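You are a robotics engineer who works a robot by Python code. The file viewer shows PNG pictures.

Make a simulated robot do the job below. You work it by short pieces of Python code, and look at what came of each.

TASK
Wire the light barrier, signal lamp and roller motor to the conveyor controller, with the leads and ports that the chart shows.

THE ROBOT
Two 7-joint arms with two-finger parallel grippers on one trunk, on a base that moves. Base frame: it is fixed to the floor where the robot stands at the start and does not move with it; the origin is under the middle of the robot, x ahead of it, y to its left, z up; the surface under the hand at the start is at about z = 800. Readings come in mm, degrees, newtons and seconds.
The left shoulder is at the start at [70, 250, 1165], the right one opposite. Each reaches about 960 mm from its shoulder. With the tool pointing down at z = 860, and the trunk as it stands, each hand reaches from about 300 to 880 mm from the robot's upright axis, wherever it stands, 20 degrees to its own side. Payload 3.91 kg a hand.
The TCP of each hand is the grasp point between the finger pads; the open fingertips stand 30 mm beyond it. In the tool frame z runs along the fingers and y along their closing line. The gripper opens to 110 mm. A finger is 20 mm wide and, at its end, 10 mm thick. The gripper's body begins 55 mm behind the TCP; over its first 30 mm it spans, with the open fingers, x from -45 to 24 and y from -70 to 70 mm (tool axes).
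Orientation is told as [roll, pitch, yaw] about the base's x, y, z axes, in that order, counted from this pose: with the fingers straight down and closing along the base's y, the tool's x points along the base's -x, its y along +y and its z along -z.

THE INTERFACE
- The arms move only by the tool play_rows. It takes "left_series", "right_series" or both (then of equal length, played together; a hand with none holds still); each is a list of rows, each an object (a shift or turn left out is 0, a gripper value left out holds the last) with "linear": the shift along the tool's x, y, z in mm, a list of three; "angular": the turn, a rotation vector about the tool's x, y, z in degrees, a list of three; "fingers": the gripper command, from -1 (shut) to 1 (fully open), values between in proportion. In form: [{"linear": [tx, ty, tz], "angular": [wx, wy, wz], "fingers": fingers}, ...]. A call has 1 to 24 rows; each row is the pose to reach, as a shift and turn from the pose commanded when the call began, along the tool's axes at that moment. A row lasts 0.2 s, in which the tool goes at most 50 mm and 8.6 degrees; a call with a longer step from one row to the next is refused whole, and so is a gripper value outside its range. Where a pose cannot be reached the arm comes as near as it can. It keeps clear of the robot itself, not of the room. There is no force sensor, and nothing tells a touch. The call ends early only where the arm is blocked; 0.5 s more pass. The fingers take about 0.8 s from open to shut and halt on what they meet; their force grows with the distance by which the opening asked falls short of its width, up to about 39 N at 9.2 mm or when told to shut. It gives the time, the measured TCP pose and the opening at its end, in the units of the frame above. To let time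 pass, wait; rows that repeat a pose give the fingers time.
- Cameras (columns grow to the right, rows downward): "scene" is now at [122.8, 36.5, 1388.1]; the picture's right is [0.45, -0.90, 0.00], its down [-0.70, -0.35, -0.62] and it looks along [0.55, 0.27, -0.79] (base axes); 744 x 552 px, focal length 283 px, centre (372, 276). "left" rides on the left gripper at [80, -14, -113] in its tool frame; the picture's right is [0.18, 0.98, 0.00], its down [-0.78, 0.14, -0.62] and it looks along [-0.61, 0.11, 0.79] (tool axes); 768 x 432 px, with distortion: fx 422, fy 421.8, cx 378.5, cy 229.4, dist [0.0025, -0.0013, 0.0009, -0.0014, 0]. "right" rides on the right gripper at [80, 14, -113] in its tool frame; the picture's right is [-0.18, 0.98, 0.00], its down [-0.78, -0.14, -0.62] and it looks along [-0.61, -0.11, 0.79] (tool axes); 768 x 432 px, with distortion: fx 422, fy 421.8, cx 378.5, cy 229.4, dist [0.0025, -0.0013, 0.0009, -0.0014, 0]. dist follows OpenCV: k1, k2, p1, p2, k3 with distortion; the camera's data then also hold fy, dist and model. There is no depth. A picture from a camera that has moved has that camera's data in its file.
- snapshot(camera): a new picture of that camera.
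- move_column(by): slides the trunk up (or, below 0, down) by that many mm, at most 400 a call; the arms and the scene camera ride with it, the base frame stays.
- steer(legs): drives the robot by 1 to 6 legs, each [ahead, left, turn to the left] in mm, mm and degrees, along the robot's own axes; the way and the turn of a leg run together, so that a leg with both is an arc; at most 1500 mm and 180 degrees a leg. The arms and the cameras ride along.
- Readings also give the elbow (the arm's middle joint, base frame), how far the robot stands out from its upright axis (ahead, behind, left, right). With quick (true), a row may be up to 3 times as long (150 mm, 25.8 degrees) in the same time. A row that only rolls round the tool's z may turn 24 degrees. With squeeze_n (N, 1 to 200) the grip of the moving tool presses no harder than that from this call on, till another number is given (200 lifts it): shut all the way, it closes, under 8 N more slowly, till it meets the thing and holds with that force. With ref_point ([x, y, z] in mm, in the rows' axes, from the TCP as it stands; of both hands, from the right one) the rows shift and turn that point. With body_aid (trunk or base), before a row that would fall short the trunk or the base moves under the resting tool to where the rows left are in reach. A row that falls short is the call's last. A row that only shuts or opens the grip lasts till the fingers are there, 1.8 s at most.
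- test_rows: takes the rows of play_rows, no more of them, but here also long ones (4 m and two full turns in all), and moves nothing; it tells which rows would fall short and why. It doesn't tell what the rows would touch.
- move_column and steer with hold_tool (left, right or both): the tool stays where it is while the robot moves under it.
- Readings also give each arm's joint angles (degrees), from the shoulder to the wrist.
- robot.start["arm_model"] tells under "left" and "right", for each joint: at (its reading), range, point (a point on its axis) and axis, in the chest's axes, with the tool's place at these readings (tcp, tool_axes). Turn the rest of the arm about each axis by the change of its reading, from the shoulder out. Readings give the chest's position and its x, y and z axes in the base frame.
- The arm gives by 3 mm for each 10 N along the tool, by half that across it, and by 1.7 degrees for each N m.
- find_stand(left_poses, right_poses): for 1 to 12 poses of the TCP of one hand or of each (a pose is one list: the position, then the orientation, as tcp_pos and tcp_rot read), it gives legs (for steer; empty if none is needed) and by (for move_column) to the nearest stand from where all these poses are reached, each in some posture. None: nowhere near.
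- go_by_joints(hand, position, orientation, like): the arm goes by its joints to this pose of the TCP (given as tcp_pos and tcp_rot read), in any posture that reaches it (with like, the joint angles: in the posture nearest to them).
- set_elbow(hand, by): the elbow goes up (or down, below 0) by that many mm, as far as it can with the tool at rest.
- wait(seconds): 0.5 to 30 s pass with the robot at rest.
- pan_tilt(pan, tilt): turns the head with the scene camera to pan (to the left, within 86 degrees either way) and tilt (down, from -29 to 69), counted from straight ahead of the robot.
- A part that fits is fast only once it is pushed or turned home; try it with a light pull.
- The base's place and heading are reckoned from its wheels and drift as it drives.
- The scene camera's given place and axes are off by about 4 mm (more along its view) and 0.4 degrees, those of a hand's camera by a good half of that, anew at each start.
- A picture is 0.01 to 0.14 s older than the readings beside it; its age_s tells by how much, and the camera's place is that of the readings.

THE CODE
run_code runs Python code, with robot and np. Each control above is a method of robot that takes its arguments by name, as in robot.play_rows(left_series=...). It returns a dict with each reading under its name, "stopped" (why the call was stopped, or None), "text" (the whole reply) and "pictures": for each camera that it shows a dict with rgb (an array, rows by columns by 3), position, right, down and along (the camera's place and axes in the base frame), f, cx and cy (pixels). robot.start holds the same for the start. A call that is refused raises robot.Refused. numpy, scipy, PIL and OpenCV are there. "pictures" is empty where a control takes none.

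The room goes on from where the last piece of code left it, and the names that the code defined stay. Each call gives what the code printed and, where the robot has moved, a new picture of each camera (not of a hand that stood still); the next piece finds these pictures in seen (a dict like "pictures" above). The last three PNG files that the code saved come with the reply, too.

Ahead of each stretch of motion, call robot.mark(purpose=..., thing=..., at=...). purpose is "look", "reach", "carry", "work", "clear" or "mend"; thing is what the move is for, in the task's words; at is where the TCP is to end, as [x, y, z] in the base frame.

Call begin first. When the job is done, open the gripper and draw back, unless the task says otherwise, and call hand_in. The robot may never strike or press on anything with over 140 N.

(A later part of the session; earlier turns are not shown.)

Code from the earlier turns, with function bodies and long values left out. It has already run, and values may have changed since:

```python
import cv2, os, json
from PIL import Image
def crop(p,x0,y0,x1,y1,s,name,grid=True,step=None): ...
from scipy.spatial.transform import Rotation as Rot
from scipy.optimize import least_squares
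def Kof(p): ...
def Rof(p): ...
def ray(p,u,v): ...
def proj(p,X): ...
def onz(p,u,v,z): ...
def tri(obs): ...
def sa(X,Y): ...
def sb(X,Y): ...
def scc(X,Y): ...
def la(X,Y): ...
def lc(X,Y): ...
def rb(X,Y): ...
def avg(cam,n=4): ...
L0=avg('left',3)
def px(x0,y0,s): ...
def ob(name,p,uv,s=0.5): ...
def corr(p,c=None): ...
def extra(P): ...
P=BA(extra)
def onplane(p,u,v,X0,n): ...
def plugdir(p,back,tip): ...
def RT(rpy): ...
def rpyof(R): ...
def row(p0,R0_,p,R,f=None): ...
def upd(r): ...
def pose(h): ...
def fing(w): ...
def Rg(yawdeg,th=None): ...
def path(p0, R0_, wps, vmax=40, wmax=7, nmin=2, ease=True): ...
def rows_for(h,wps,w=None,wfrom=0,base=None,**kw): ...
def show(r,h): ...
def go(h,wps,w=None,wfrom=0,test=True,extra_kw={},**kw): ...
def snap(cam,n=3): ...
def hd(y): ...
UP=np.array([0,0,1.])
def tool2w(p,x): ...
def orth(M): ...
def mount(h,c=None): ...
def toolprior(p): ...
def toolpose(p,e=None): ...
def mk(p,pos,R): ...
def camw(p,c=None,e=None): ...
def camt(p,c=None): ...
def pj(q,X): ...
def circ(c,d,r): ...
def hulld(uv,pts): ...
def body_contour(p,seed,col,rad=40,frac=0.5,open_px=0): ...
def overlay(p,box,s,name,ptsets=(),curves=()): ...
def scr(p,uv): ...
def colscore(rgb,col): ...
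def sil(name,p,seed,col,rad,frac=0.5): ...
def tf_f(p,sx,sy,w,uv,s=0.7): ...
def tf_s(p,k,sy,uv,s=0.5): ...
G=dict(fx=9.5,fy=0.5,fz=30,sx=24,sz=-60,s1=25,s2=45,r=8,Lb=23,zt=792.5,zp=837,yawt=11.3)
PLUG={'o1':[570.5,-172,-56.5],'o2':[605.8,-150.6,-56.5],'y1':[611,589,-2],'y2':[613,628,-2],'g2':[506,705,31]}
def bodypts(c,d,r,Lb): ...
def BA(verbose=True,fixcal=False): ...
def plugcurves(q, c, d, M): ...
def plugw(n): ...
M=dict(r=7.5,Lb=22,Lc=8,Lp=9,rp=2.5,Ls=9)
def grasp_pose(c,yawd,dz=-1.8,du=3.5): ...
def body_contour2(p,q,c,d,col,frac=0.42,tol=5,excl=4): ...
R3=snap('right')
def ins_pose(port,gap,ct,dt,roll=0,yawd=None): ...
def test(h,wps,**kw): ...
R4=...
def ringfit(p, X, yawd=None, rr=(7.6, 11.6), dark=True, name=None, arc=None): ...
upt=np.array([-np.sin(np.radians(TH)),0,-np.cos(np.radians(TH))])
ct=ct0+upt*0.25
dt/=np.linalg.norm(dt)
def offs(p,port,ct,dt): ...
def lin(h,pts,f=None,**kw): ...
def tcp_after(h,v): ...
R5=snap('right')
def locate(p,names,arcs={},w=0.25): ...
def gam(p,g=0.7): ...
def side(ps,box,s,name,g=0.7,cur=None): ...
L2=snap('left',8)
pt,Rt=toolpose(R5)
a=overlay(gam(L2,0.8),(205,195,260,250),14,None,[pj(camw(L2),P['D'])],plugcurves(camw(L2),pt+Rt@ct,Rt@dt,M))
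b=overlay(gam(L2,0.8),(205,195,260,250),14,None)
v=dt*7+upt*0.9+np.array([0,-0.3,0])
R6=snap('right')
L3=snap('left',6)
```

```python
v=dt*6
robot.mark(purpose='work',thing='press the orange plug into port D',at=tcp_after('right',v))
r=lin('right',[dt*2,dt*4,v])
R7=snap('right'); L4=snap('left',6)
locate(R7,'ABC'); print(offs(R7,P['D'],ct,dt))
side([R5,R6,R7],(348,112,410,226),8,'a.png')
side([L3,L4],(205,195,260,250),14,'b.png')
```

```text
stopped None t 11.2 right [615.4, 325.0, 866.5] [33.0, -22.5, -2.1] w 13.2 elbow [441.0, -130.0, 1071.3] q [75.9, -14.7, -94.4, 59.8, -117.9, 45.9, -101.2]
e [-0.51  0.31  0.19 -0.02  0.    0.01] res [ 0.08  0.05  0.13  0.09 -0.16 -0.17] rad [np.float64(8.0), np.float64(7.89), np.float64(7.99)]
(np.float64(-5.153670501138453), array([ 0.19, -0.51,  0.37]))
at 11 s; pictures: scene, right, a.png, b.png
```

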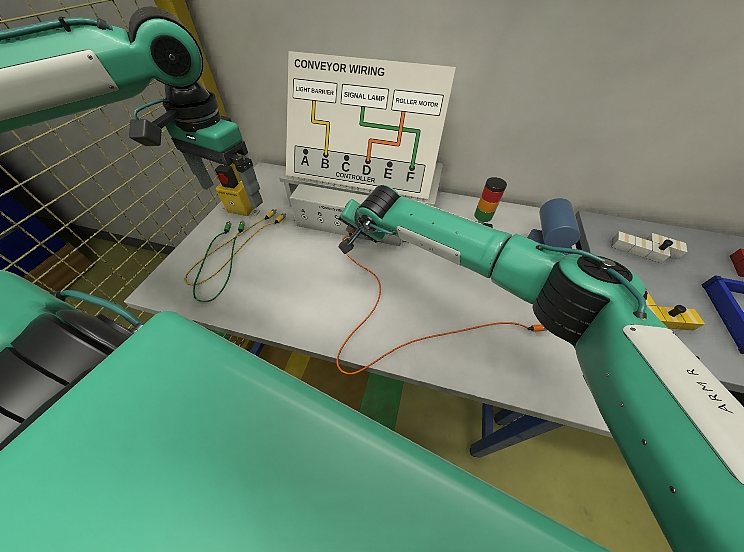

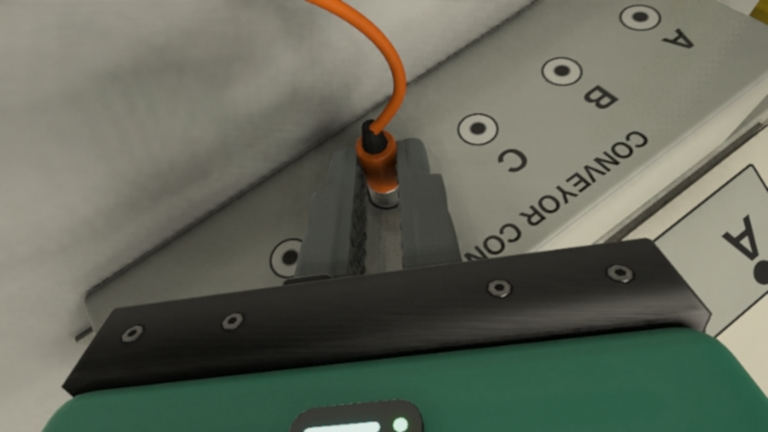

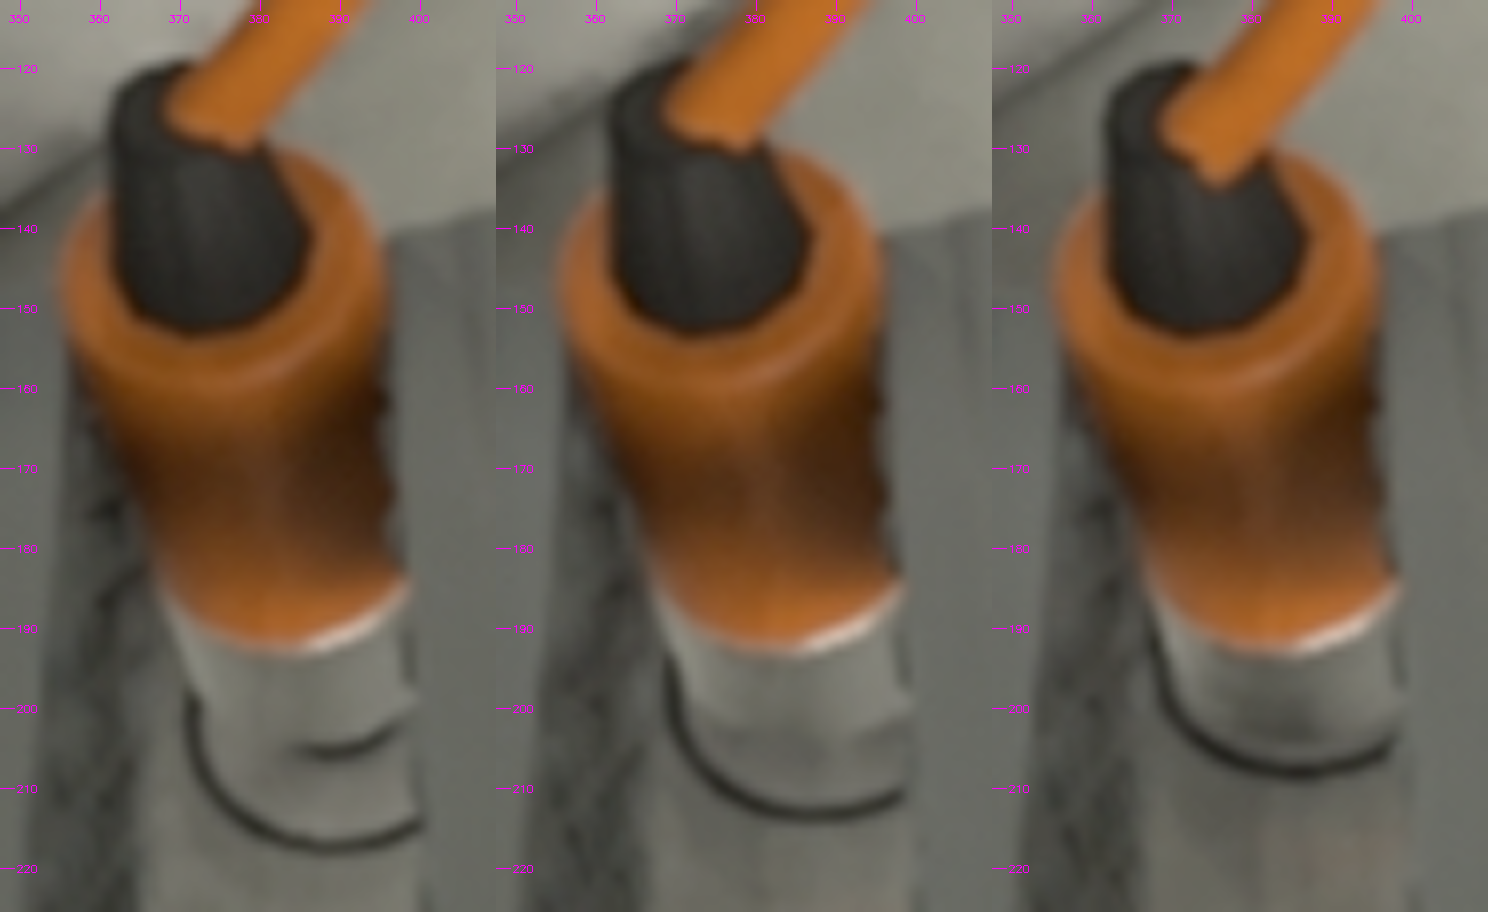

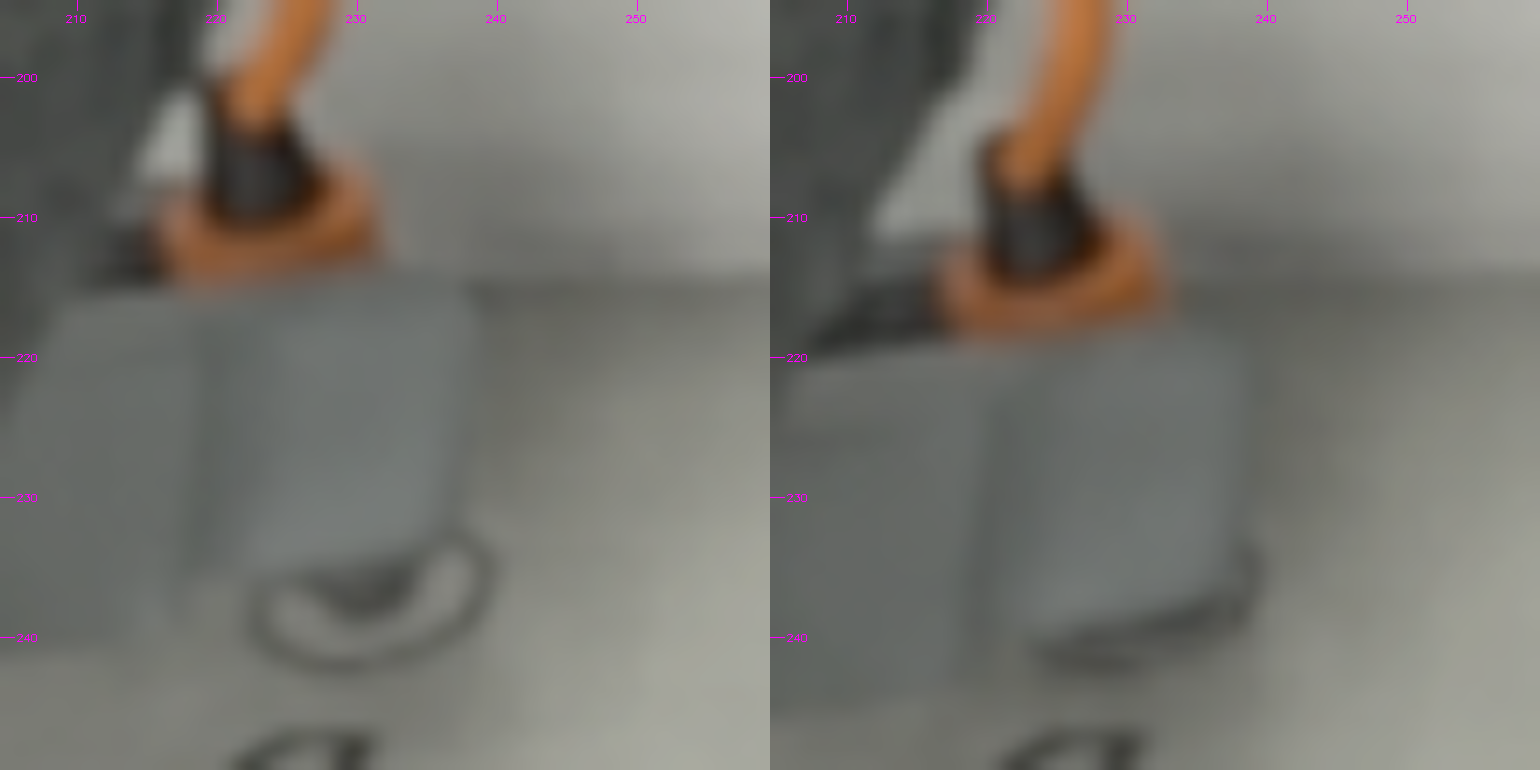

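```python
v=dt*3
robot.mark(purpose='work',thing='press the orange plug into port D',at=tcp_after('right',v))
r=lin('right',[dt*1.5,v])
R8=snap('right'); L5=snap('left',6)
locate(R8,'ABC'); print(offs(R8,P['D'],ct,dt))
side([R6,R7,R8],(348,112,410,226),8,'a.png')
side([L4,L5],(205,195,260,250),14,'b.png')
```

```text
stopped None t 12.0 right [615.3, 325.9, 868.0] [32.7, -22.2, -2.3] w 13.1 elbow [437.9, -126.3, 1065.4] q [75.9, -15.1, -94.3, 59.0, -117.1, 46.1, -101.9]
e [ 0.85 -0.68 -0.06 -0.02 -0.02  0.05] res [ 0.27  0.47  0.03  0.09 -0.35 -0.44] rad [np.float64(8.0), np.float64(7.92), np.float64(7.99)]
(np.float64(-5.481096156068254), array([ 0.39, -0.6 ,  0.77]))
at 12 s; pictures: scene, a.png, b.png
```

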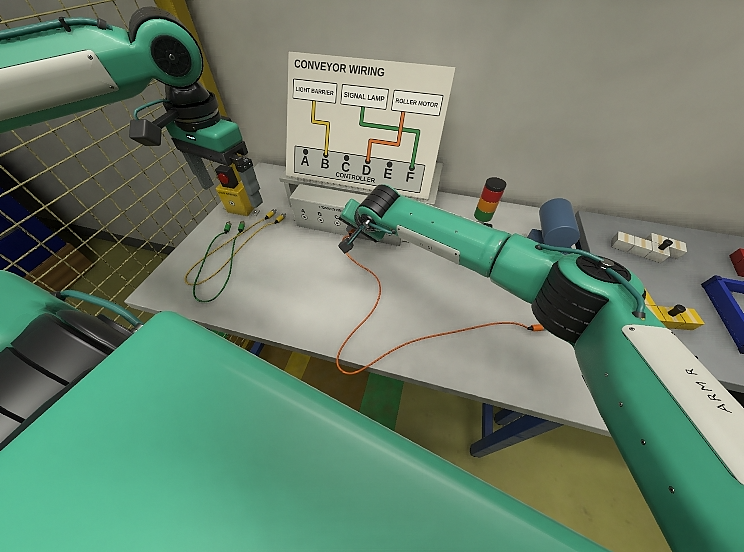

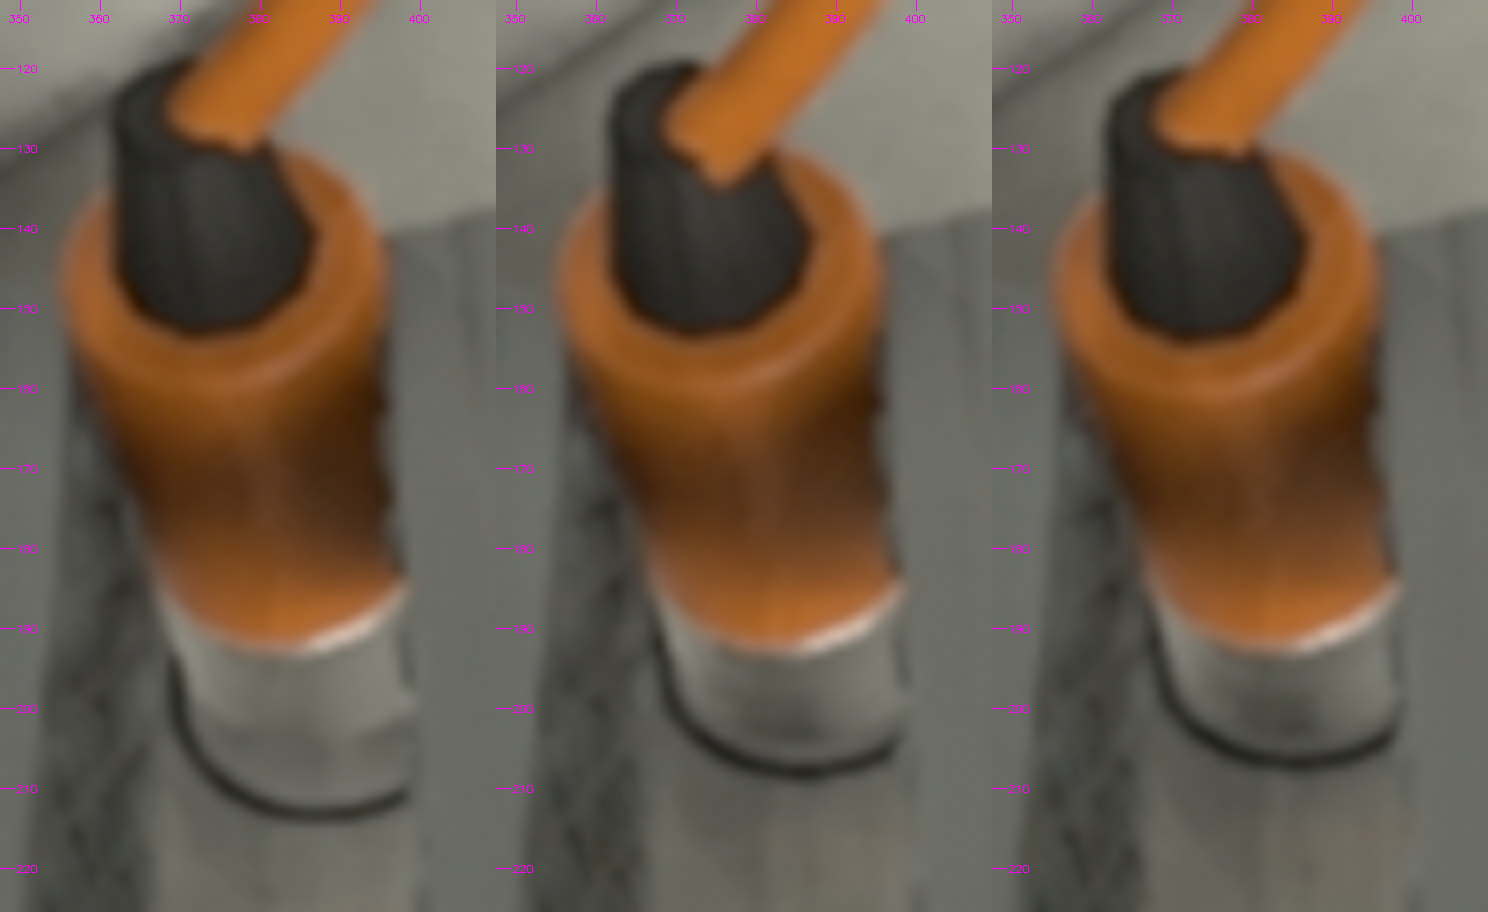

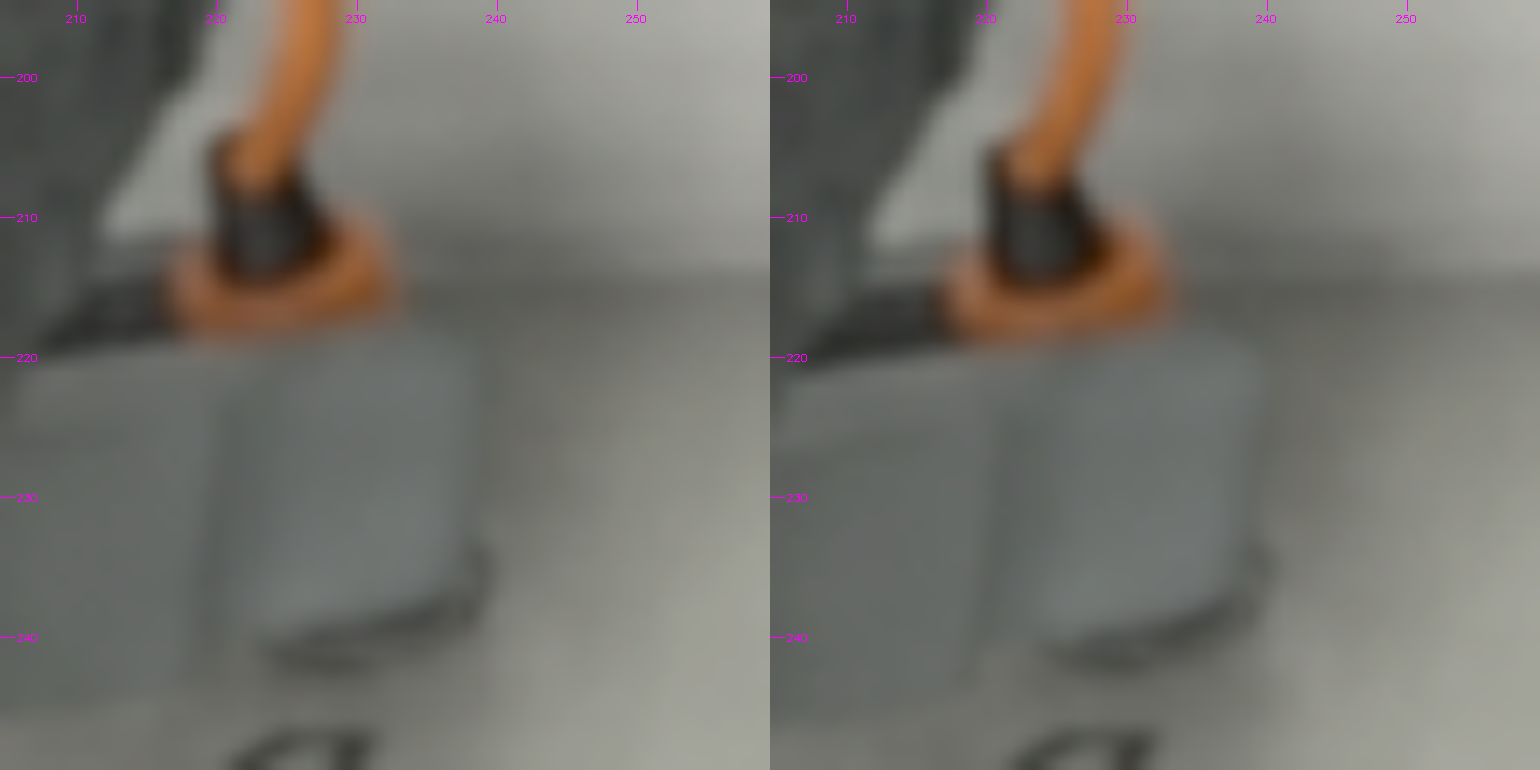

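```python
v=-dt*10.2
robot.mark(purpose='work',thing='light pull on the orange plug in port D',at=tcp_after('right',-dt*1))
r=lin('right',[-dt*5,-dt*8.5,v])
R9=snap('right'); L6=snap('left',6)
locate(R9,'ABC'); print(offs(R9,P['D'],ct,dt))
side([R7,R8,R9],(348,112,410,226),8,'a.png')
side([L5,L6],(205,195,260,250),14,'b.png')
```

```text
stopped None t 12.8 right [614.8, 325.7, 867.6] [33.3, -23.1, -2.8] w 13.1 elbow [441.6, -130.7, 1070.8] q [76.0, -14.4, -94.8, 61.0, -119.6, 45.7, -99.2]
e [ 0.99 -0.93 -0.05  0.01 -0.01  0.01] res [-0.03  0.06 -0.02 -0.09 -0.04  0.14] rad [np.float64(7.99), np.float64(7.91), np.float64(8.0)]
(np.float64(-5.382402561916564), array([ 0.46, -0.49,  0.9 ]))
at 13 s; pictures: scene, a.png, b.png
```

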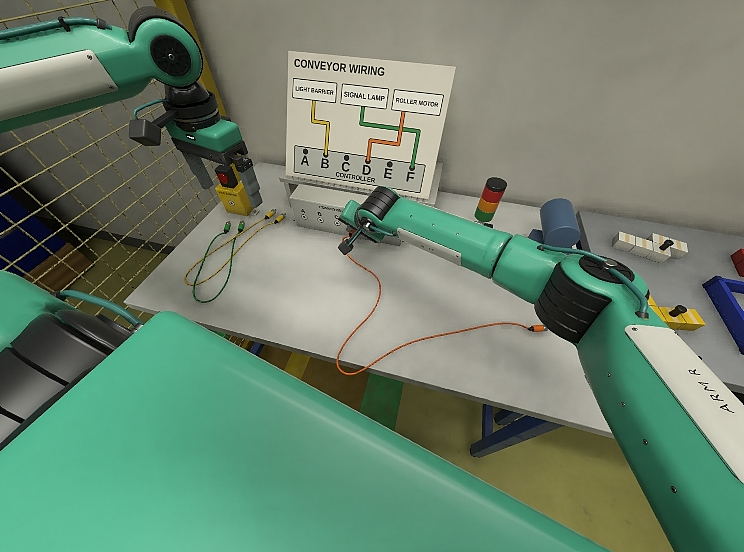

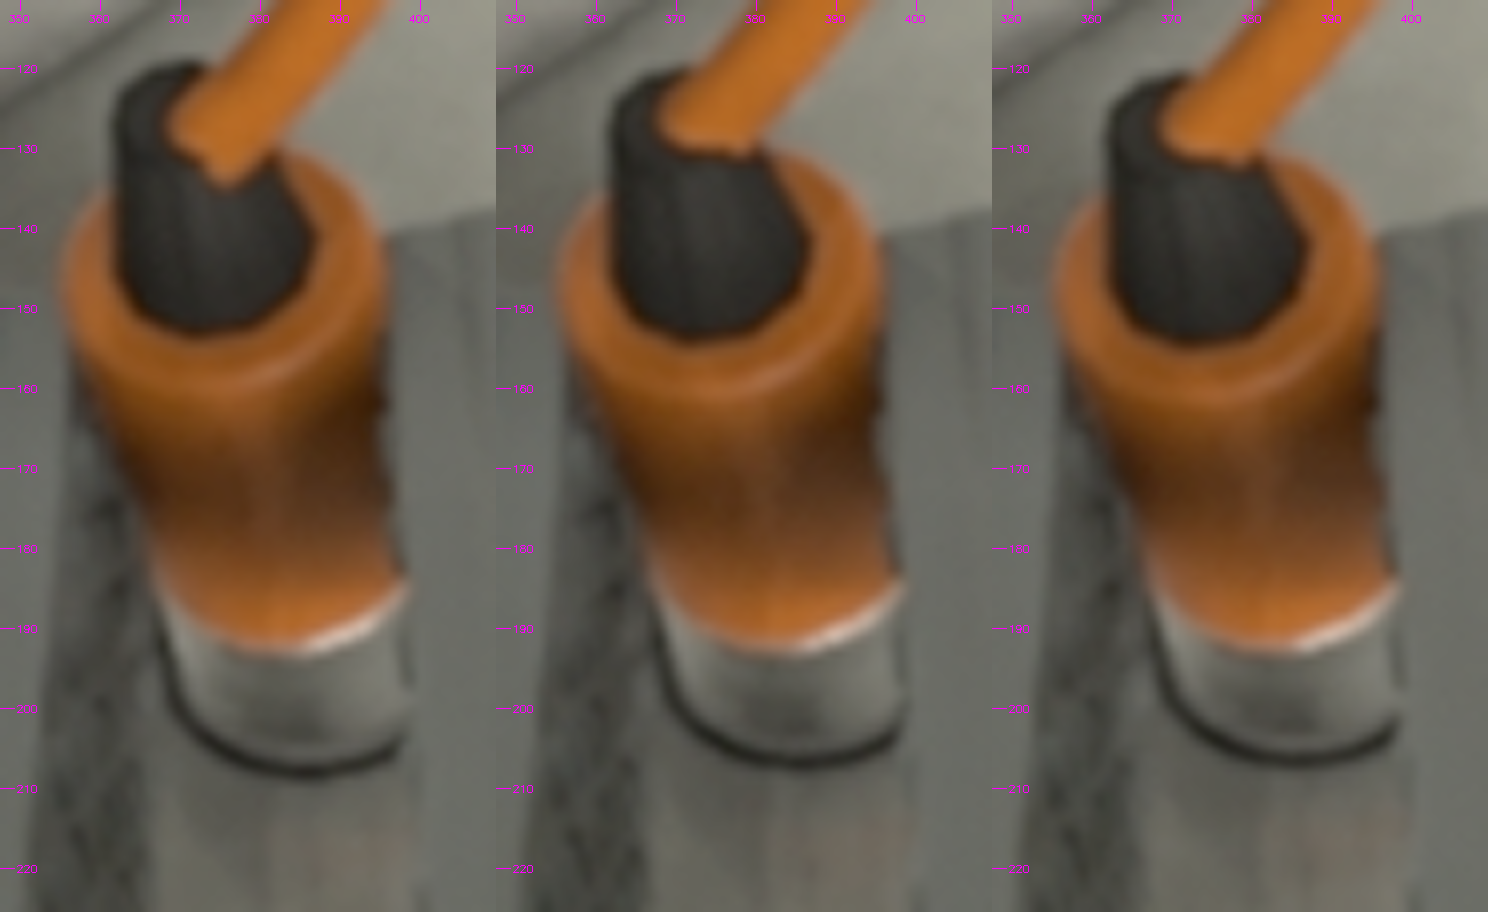

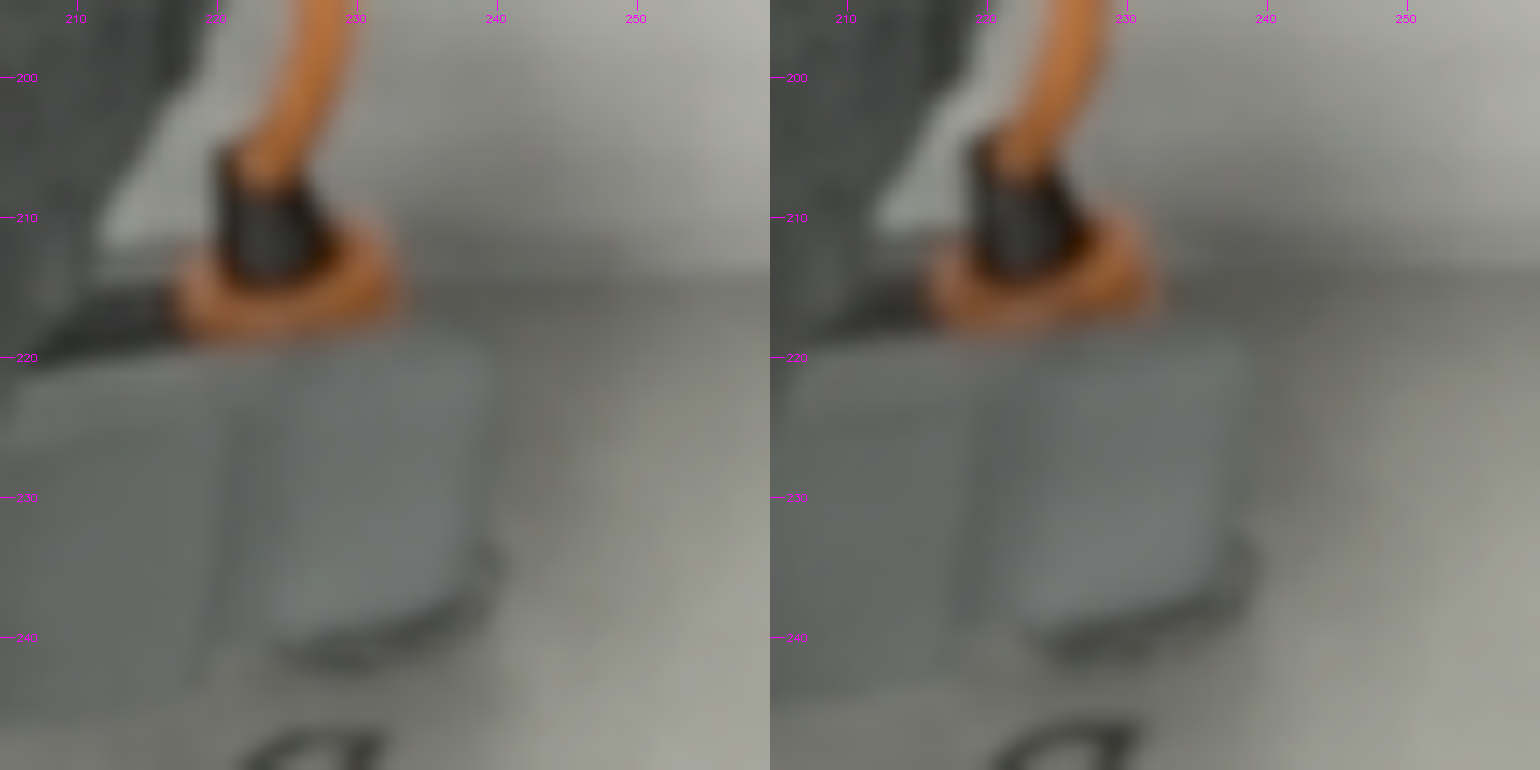

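```python
def clear(h,thing,w=34,back=55,extra=(0,0,0)):
    p,R=pose(h); v=np.array([0,0,-back])+R.T@np.array(extra,float)
    robot.mark(purpose='clear',thing=thing,at=tcp_after(h,v))
    rows=[{'fingers':fing(w)}]+[{'linear':[float(x) for x in v*s]} for s in (0.2,0.6,1.0)]
    r=robot.play_rows(**{h+'_series':rows}); upd(r); show(r,h); return r
r=clear('right','orange plug in port D')
R10=snap('right'); L7=snap('left',6)
side([L6,L7],(205,190,260,250),12,'a.png')
crop(R10,300,20,520,220,5,'b.png')
```

```text
stopped None t 14.2 right [594.8, 293.8, 909.7] [33.3, -23.2, -3.2] w 34.1 elbow [456.1, -171.3, 1094.4] q [79.9, -8.3, -93.6, 73.8, -121.3, 50.7, -92.2]
at 14 s; pictures: scene, right, a.png, b.png
```

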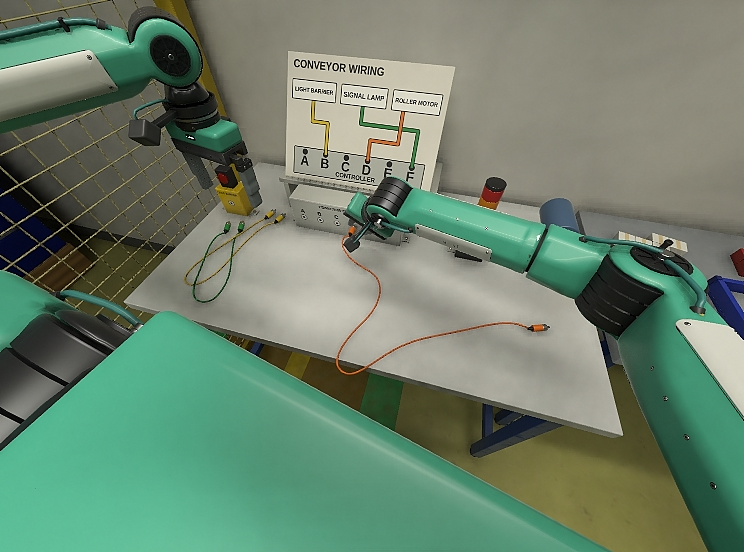

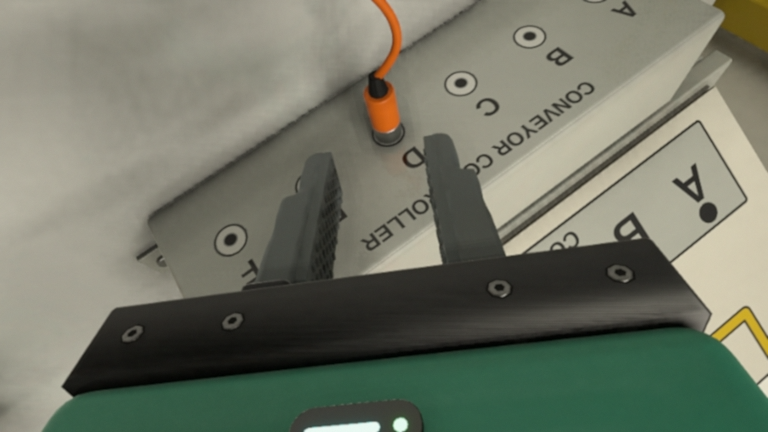

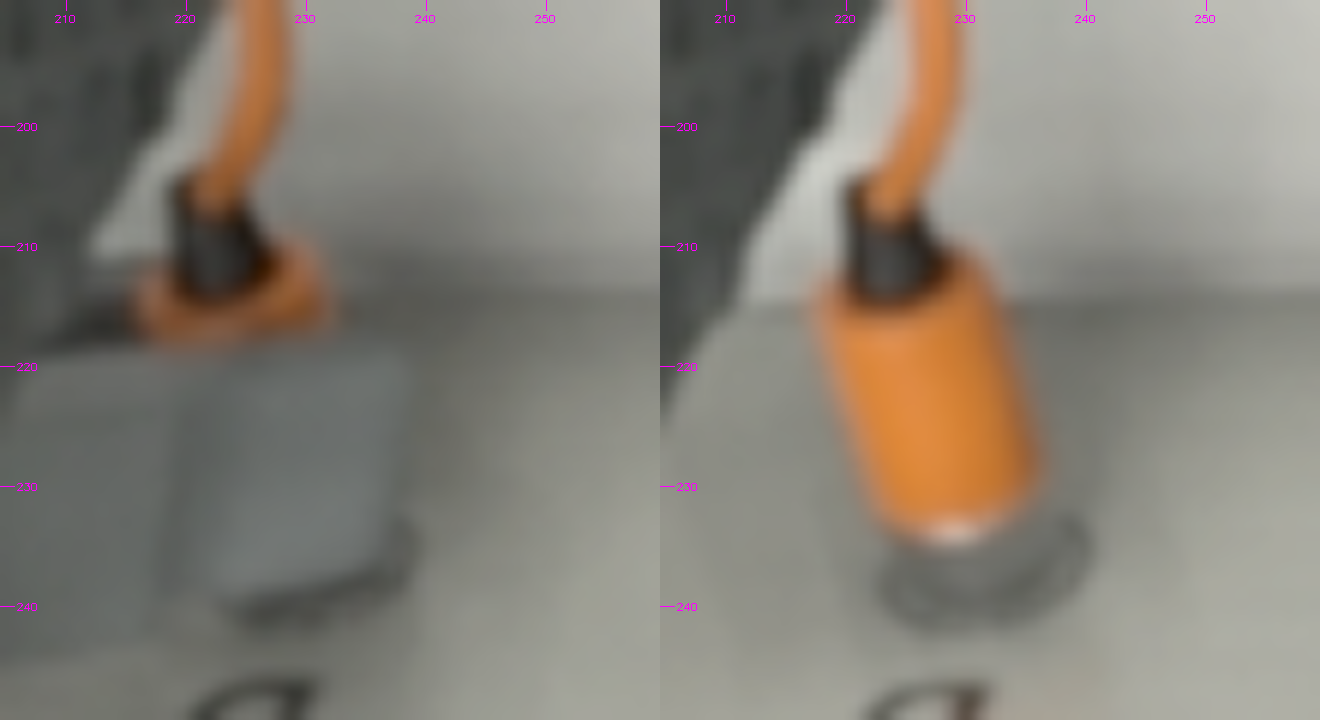

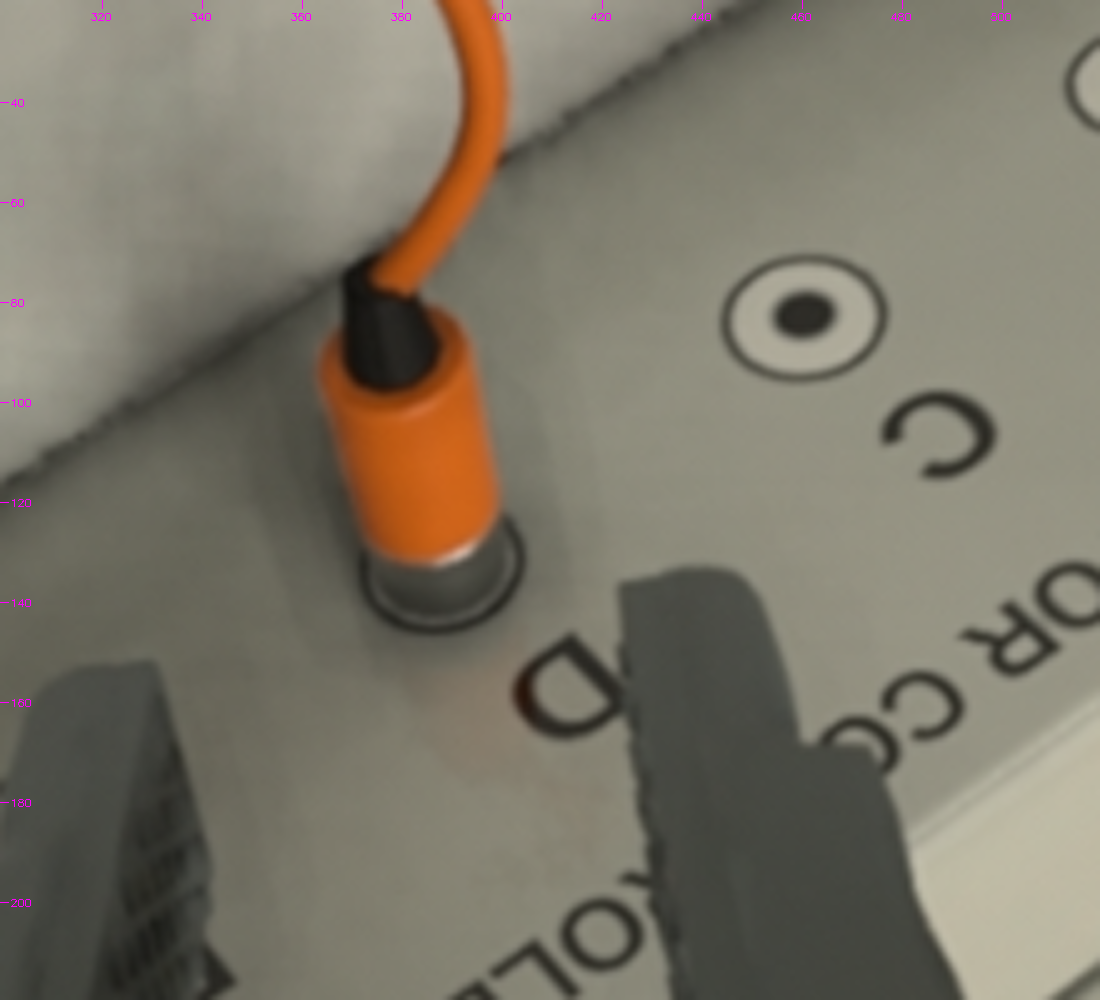

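```python
for n,uv,rad in locate(R10,'BCF'): ob(n,R10,uv,0.25)
for n,uv,rad in locate(R9,'ABC'): ob(n,R9,uv,0.25)
import inspect
src=None
def seatcurves(q,port,M): return plugcurves(q,port-hd(G['yawt'])*(M['Lc']+M['Lb']/2),hd(G['yawt']),M)
BA()
locate(L7,'ABC')
Ms=[dict(r=7.5,Lb=22,Lc=8,Lp=0,rp=2.5,Ls=9),dict(r=7.5,Lb=22.5,Lc=9,Lp=0,rp=2.5,Ls=9)]
Image.fromarray(np.hstack([overlay(R10,(352,60,412,155),11,None,[],seatcurves(camw(R10),P['D'],m)) for m in Ms])).save('a.png')
Image.fromarray(np.hstack([overlay(L7,(208,198,248,248),16,None,[],seatcurves(camw(L7),P['D'],m)) for m in Ms])).save('b.png')
Image.fromarray(np.hstack([overlay(gam(R9),(348,112,410,216),10,None,[],seatcurves(camw(R9),P['D'],m)) for m in Ms])).save('c.png')
pt,Rt=toolpose(R9); print('D in tool at R9',Rt.T@(P['D']-pt))
```

```text
e [-0.65 -1.17  0.61 -0.05 -0.04  0.11] res [ 0.07  0.54  0.65  0.04 -0.73 -0.44] rad [np.float64(7.86), np.float64(7.93), np.float64(7.95)]
e [ 0.99 -0.93 -0.05  0.01 -0.01  0.01] res [-0.03  0.05 -0.04 -0.1  -0.03  0.14] rad [np.float64(7.99), np.float64(7.92), np.float64(8.0)]
scene [ 2.7   0.62  6.93  0.2   0.35 -0.32] [2.28 2.52 1.32 0.18 0.15 0.1 ]
left [-1.93 -0.28 -0.58 -0.17 -0.01 -0.24] [0.31 0.46 0.6  0.13 0.11 0.06]
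right [-0.47  2.11 -3.27  0.27  0.08 -0.01] [0.27 0.46 0.6  0.13 0.1  0.05]
{'fx': (np.float64(9.52), np.float64(0.15)), 'fy': (np.float64(0.66), np.float64(0.2)), 'fz': (np.float64(30.05), np.float64(0.46)), 'sx': (np.float64(23.1), np.float64(0.65)), 'sz': (np.float64(-63.28), np.float64(0.74)), 's1': (np.float64(25.26), np.float64(0.29)), 's2': (np.float64(46.02), np.float64(0.52)), 'r': (np.float64(7.0), np.float64(0.06)), 'Lb': (np.float64(21.21), np.float64(0.28)), 'zt': (np.float64(800.7), np.float64(1.09)), 'zp': (np.float64(844.14), np.float64(0.69)), 'yawt': (np.float64(11.43), np.float64(0.14))}
B [623.81 442.7  844.14] [0.71 0.5  0.69]
D [643.59 344.73 844.14] [0.67 0.46 0.69]
F [663.47 246.76 844.16] [0.68 0.46 0.7 ]
bar [566.8  722.06 844.14] [3.82 5.6  4.06]
lamp [708.86  26.2  843.75] [1.77 0.63 2.67]
motor [ 742.26 -149.04  845.37] [2.43 1.61 1.48]
g2 [501.15 696.89  31.58] [0.98 1.08 1.96]
o1 [ 569.59 -166.7   -58.93] [0.62 1.   0.8 ]
o2 [ 604.06 -145.35  -59.25] [0.68 0.91 0.5 ]
y1 [604.9  585.59  -2.42] [1.13 0.77 2.44]
y2 [606.6  624.16  -2.3 ] [1.16 0.87 2.58]
e [[0.1, 0.6, -0.1], [0.3, 0.4, 0.2], [-0.2, 0.5, -0.8], [-0.8, 0.6, 0.5], [-0.5, -0.4, 0.4], [0.7, -0.6, -0.2], [0.3, -1.0, 0.1]]
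  sil o2 0.05 0.28
  sil o1 0.07 0.44
  sil o1 0.05 0.29
  sil o2 0.02 0.25
  sil y1 -0.32 0.3
  sil y2 -0.31 0.3
  sil g2 -0.51 0.26
  sil o2 0.21 0.57
cost 94.46410054868666
e [-0.19 -0.1  -0.28 -0.    0.01  0.01] res [-0.1   0.17 -0.05  0.02  0.14 -0.27] rad [np.float64(7.55), np.float64(7.43), np.float64(7.42)]
D in tool at R9 [-16.12  -0.05  37.76]
at 14 s; pictures: a.png, b.png, c.png
```

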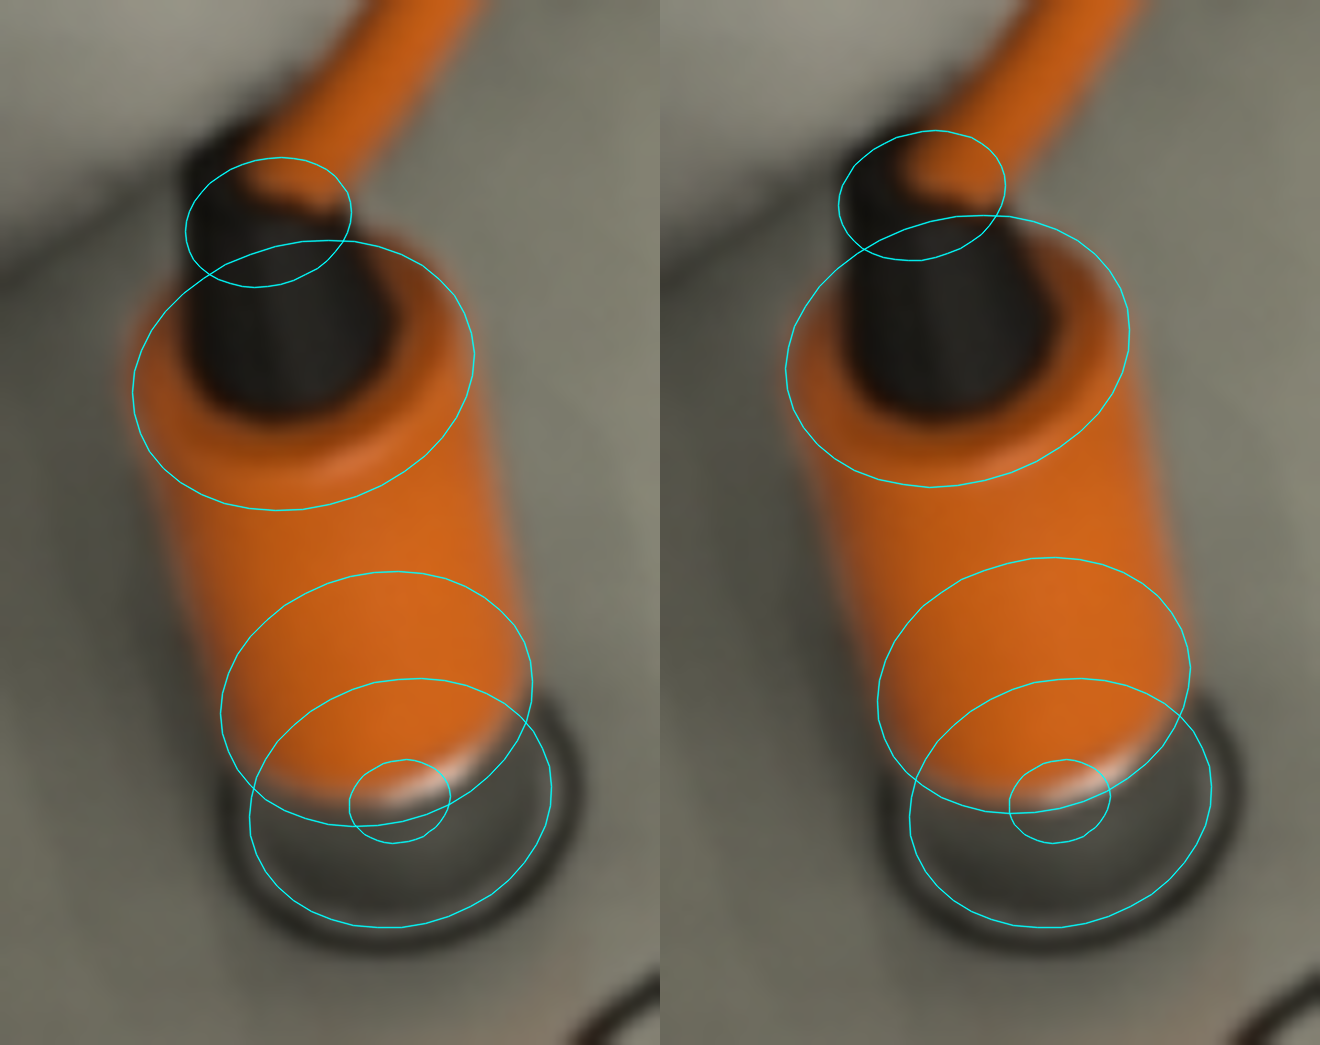

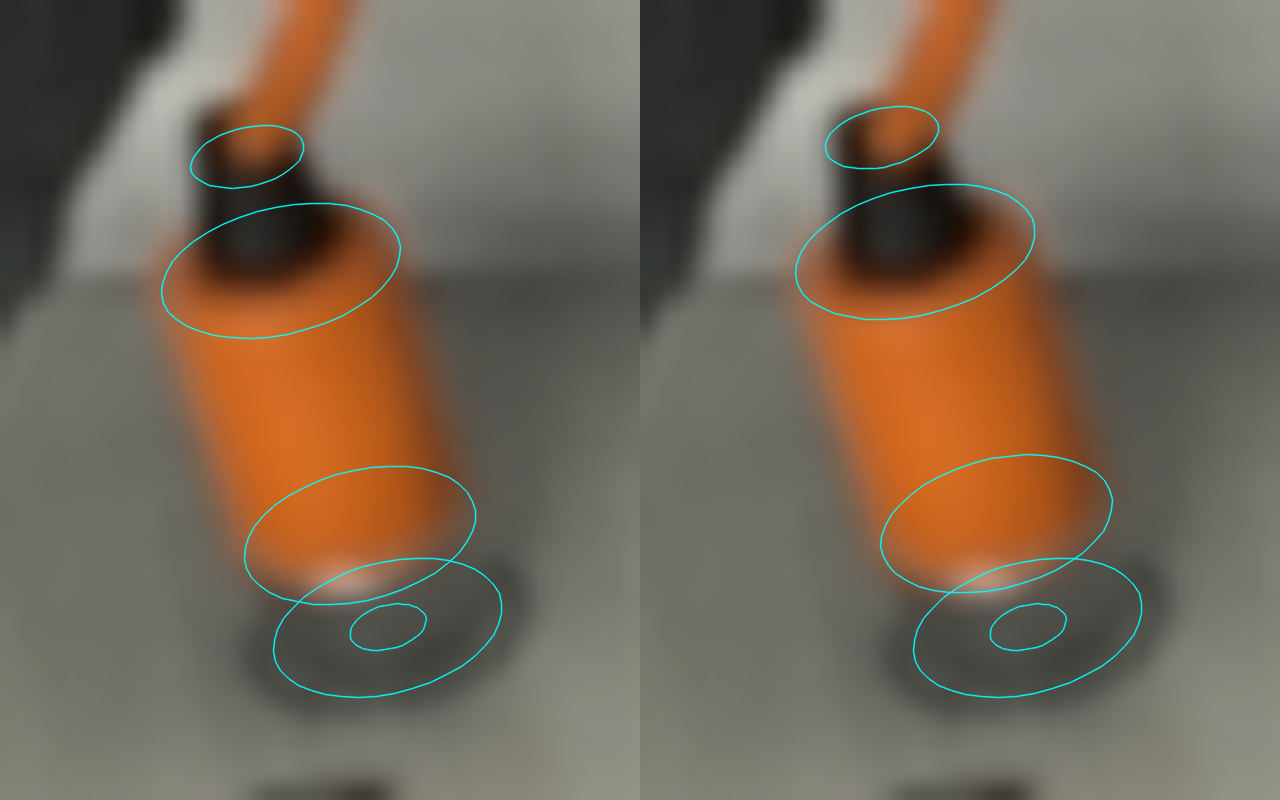

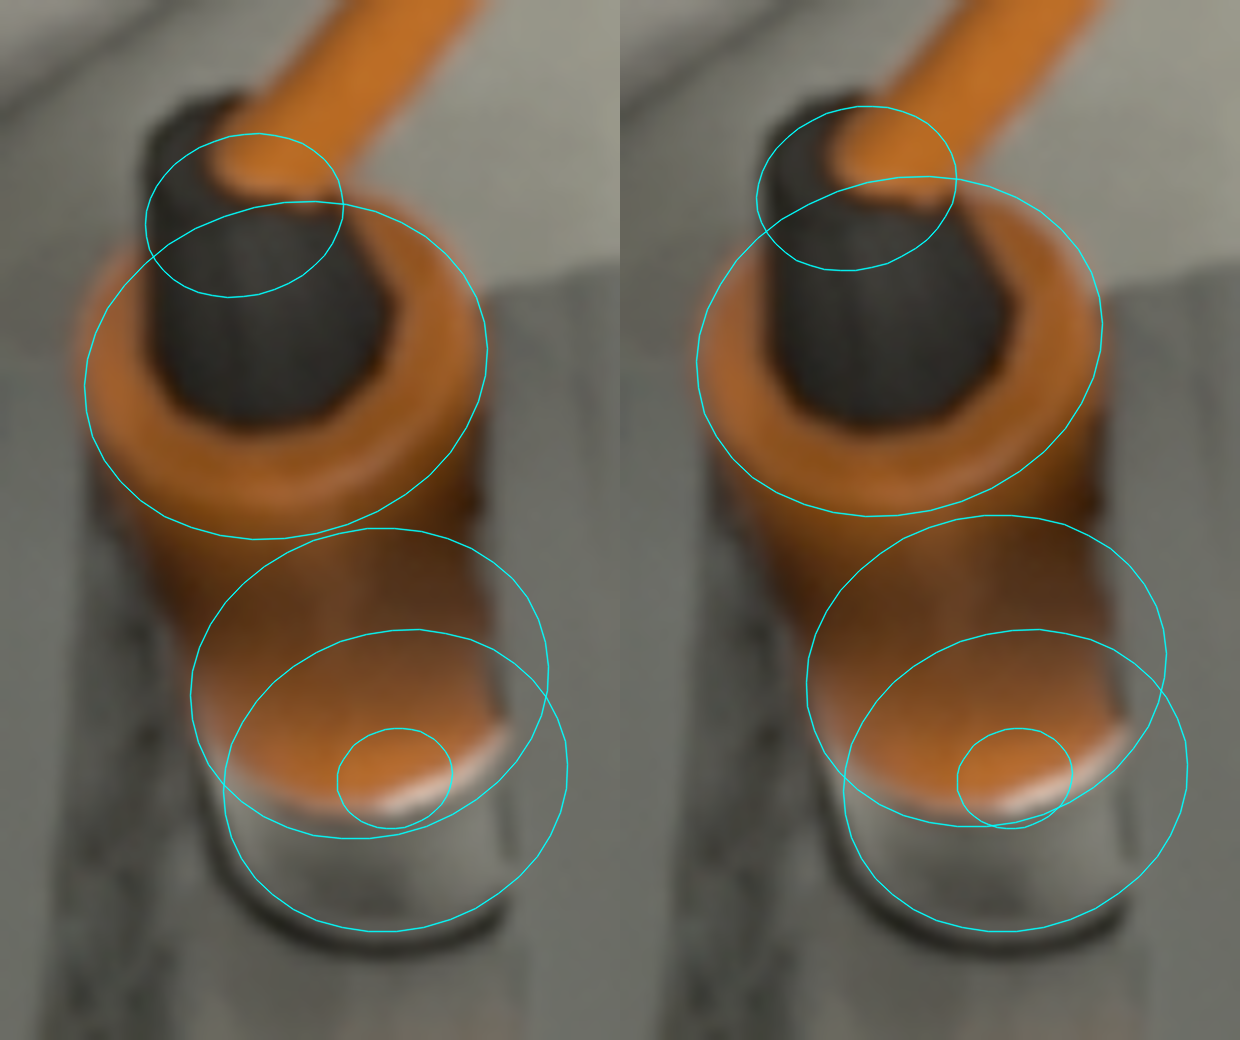

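```python
M=dict(r=7.5,Lb=22,Lc=9,Lp=8.8,rp=2.5,Ls=9.3)
ZA=806.9
def pre_of(gp,gR,back=40,up=15): return gp-gR[:,2]*back+UP*up
c=np.array([*PLUG['o1'][:2],ZA])+hd(-59)*1.2; gp,gR=grasp_pose(c,-59); pre=pre_of(gp,gR)
mid=Rot.from_rotvec(hd(-20)*np.radians(14)).as_matrix()@Rg(-20)
robot.mark(purpose='reach',thing='orange lead, second plug',at=[float(x) for x in pre])
r=go('right',[(np.array([560,70,925.]),mid),(pre,gR)])
R11=snap('right')
overlay(R11,(290,20,470,200),6,'a.png',[],plugcurves(camw(R11),c,hd(-59),M))
```

```text
stopped None t 17.1 right [555.6, -142.7, 884.5] [-0.1, -27.3, -58.7] w 34.1 elbow [426.0, -427.3, 1124.0] q [84.1, 28.9, -99.7, 108.0, -116.7, 100.6, -40.9]
rows 12 err [-0.04  0.79  2.03] [-0.3  -0.08  0.25]
at 17 s; pictures: scene, right, a.png
```

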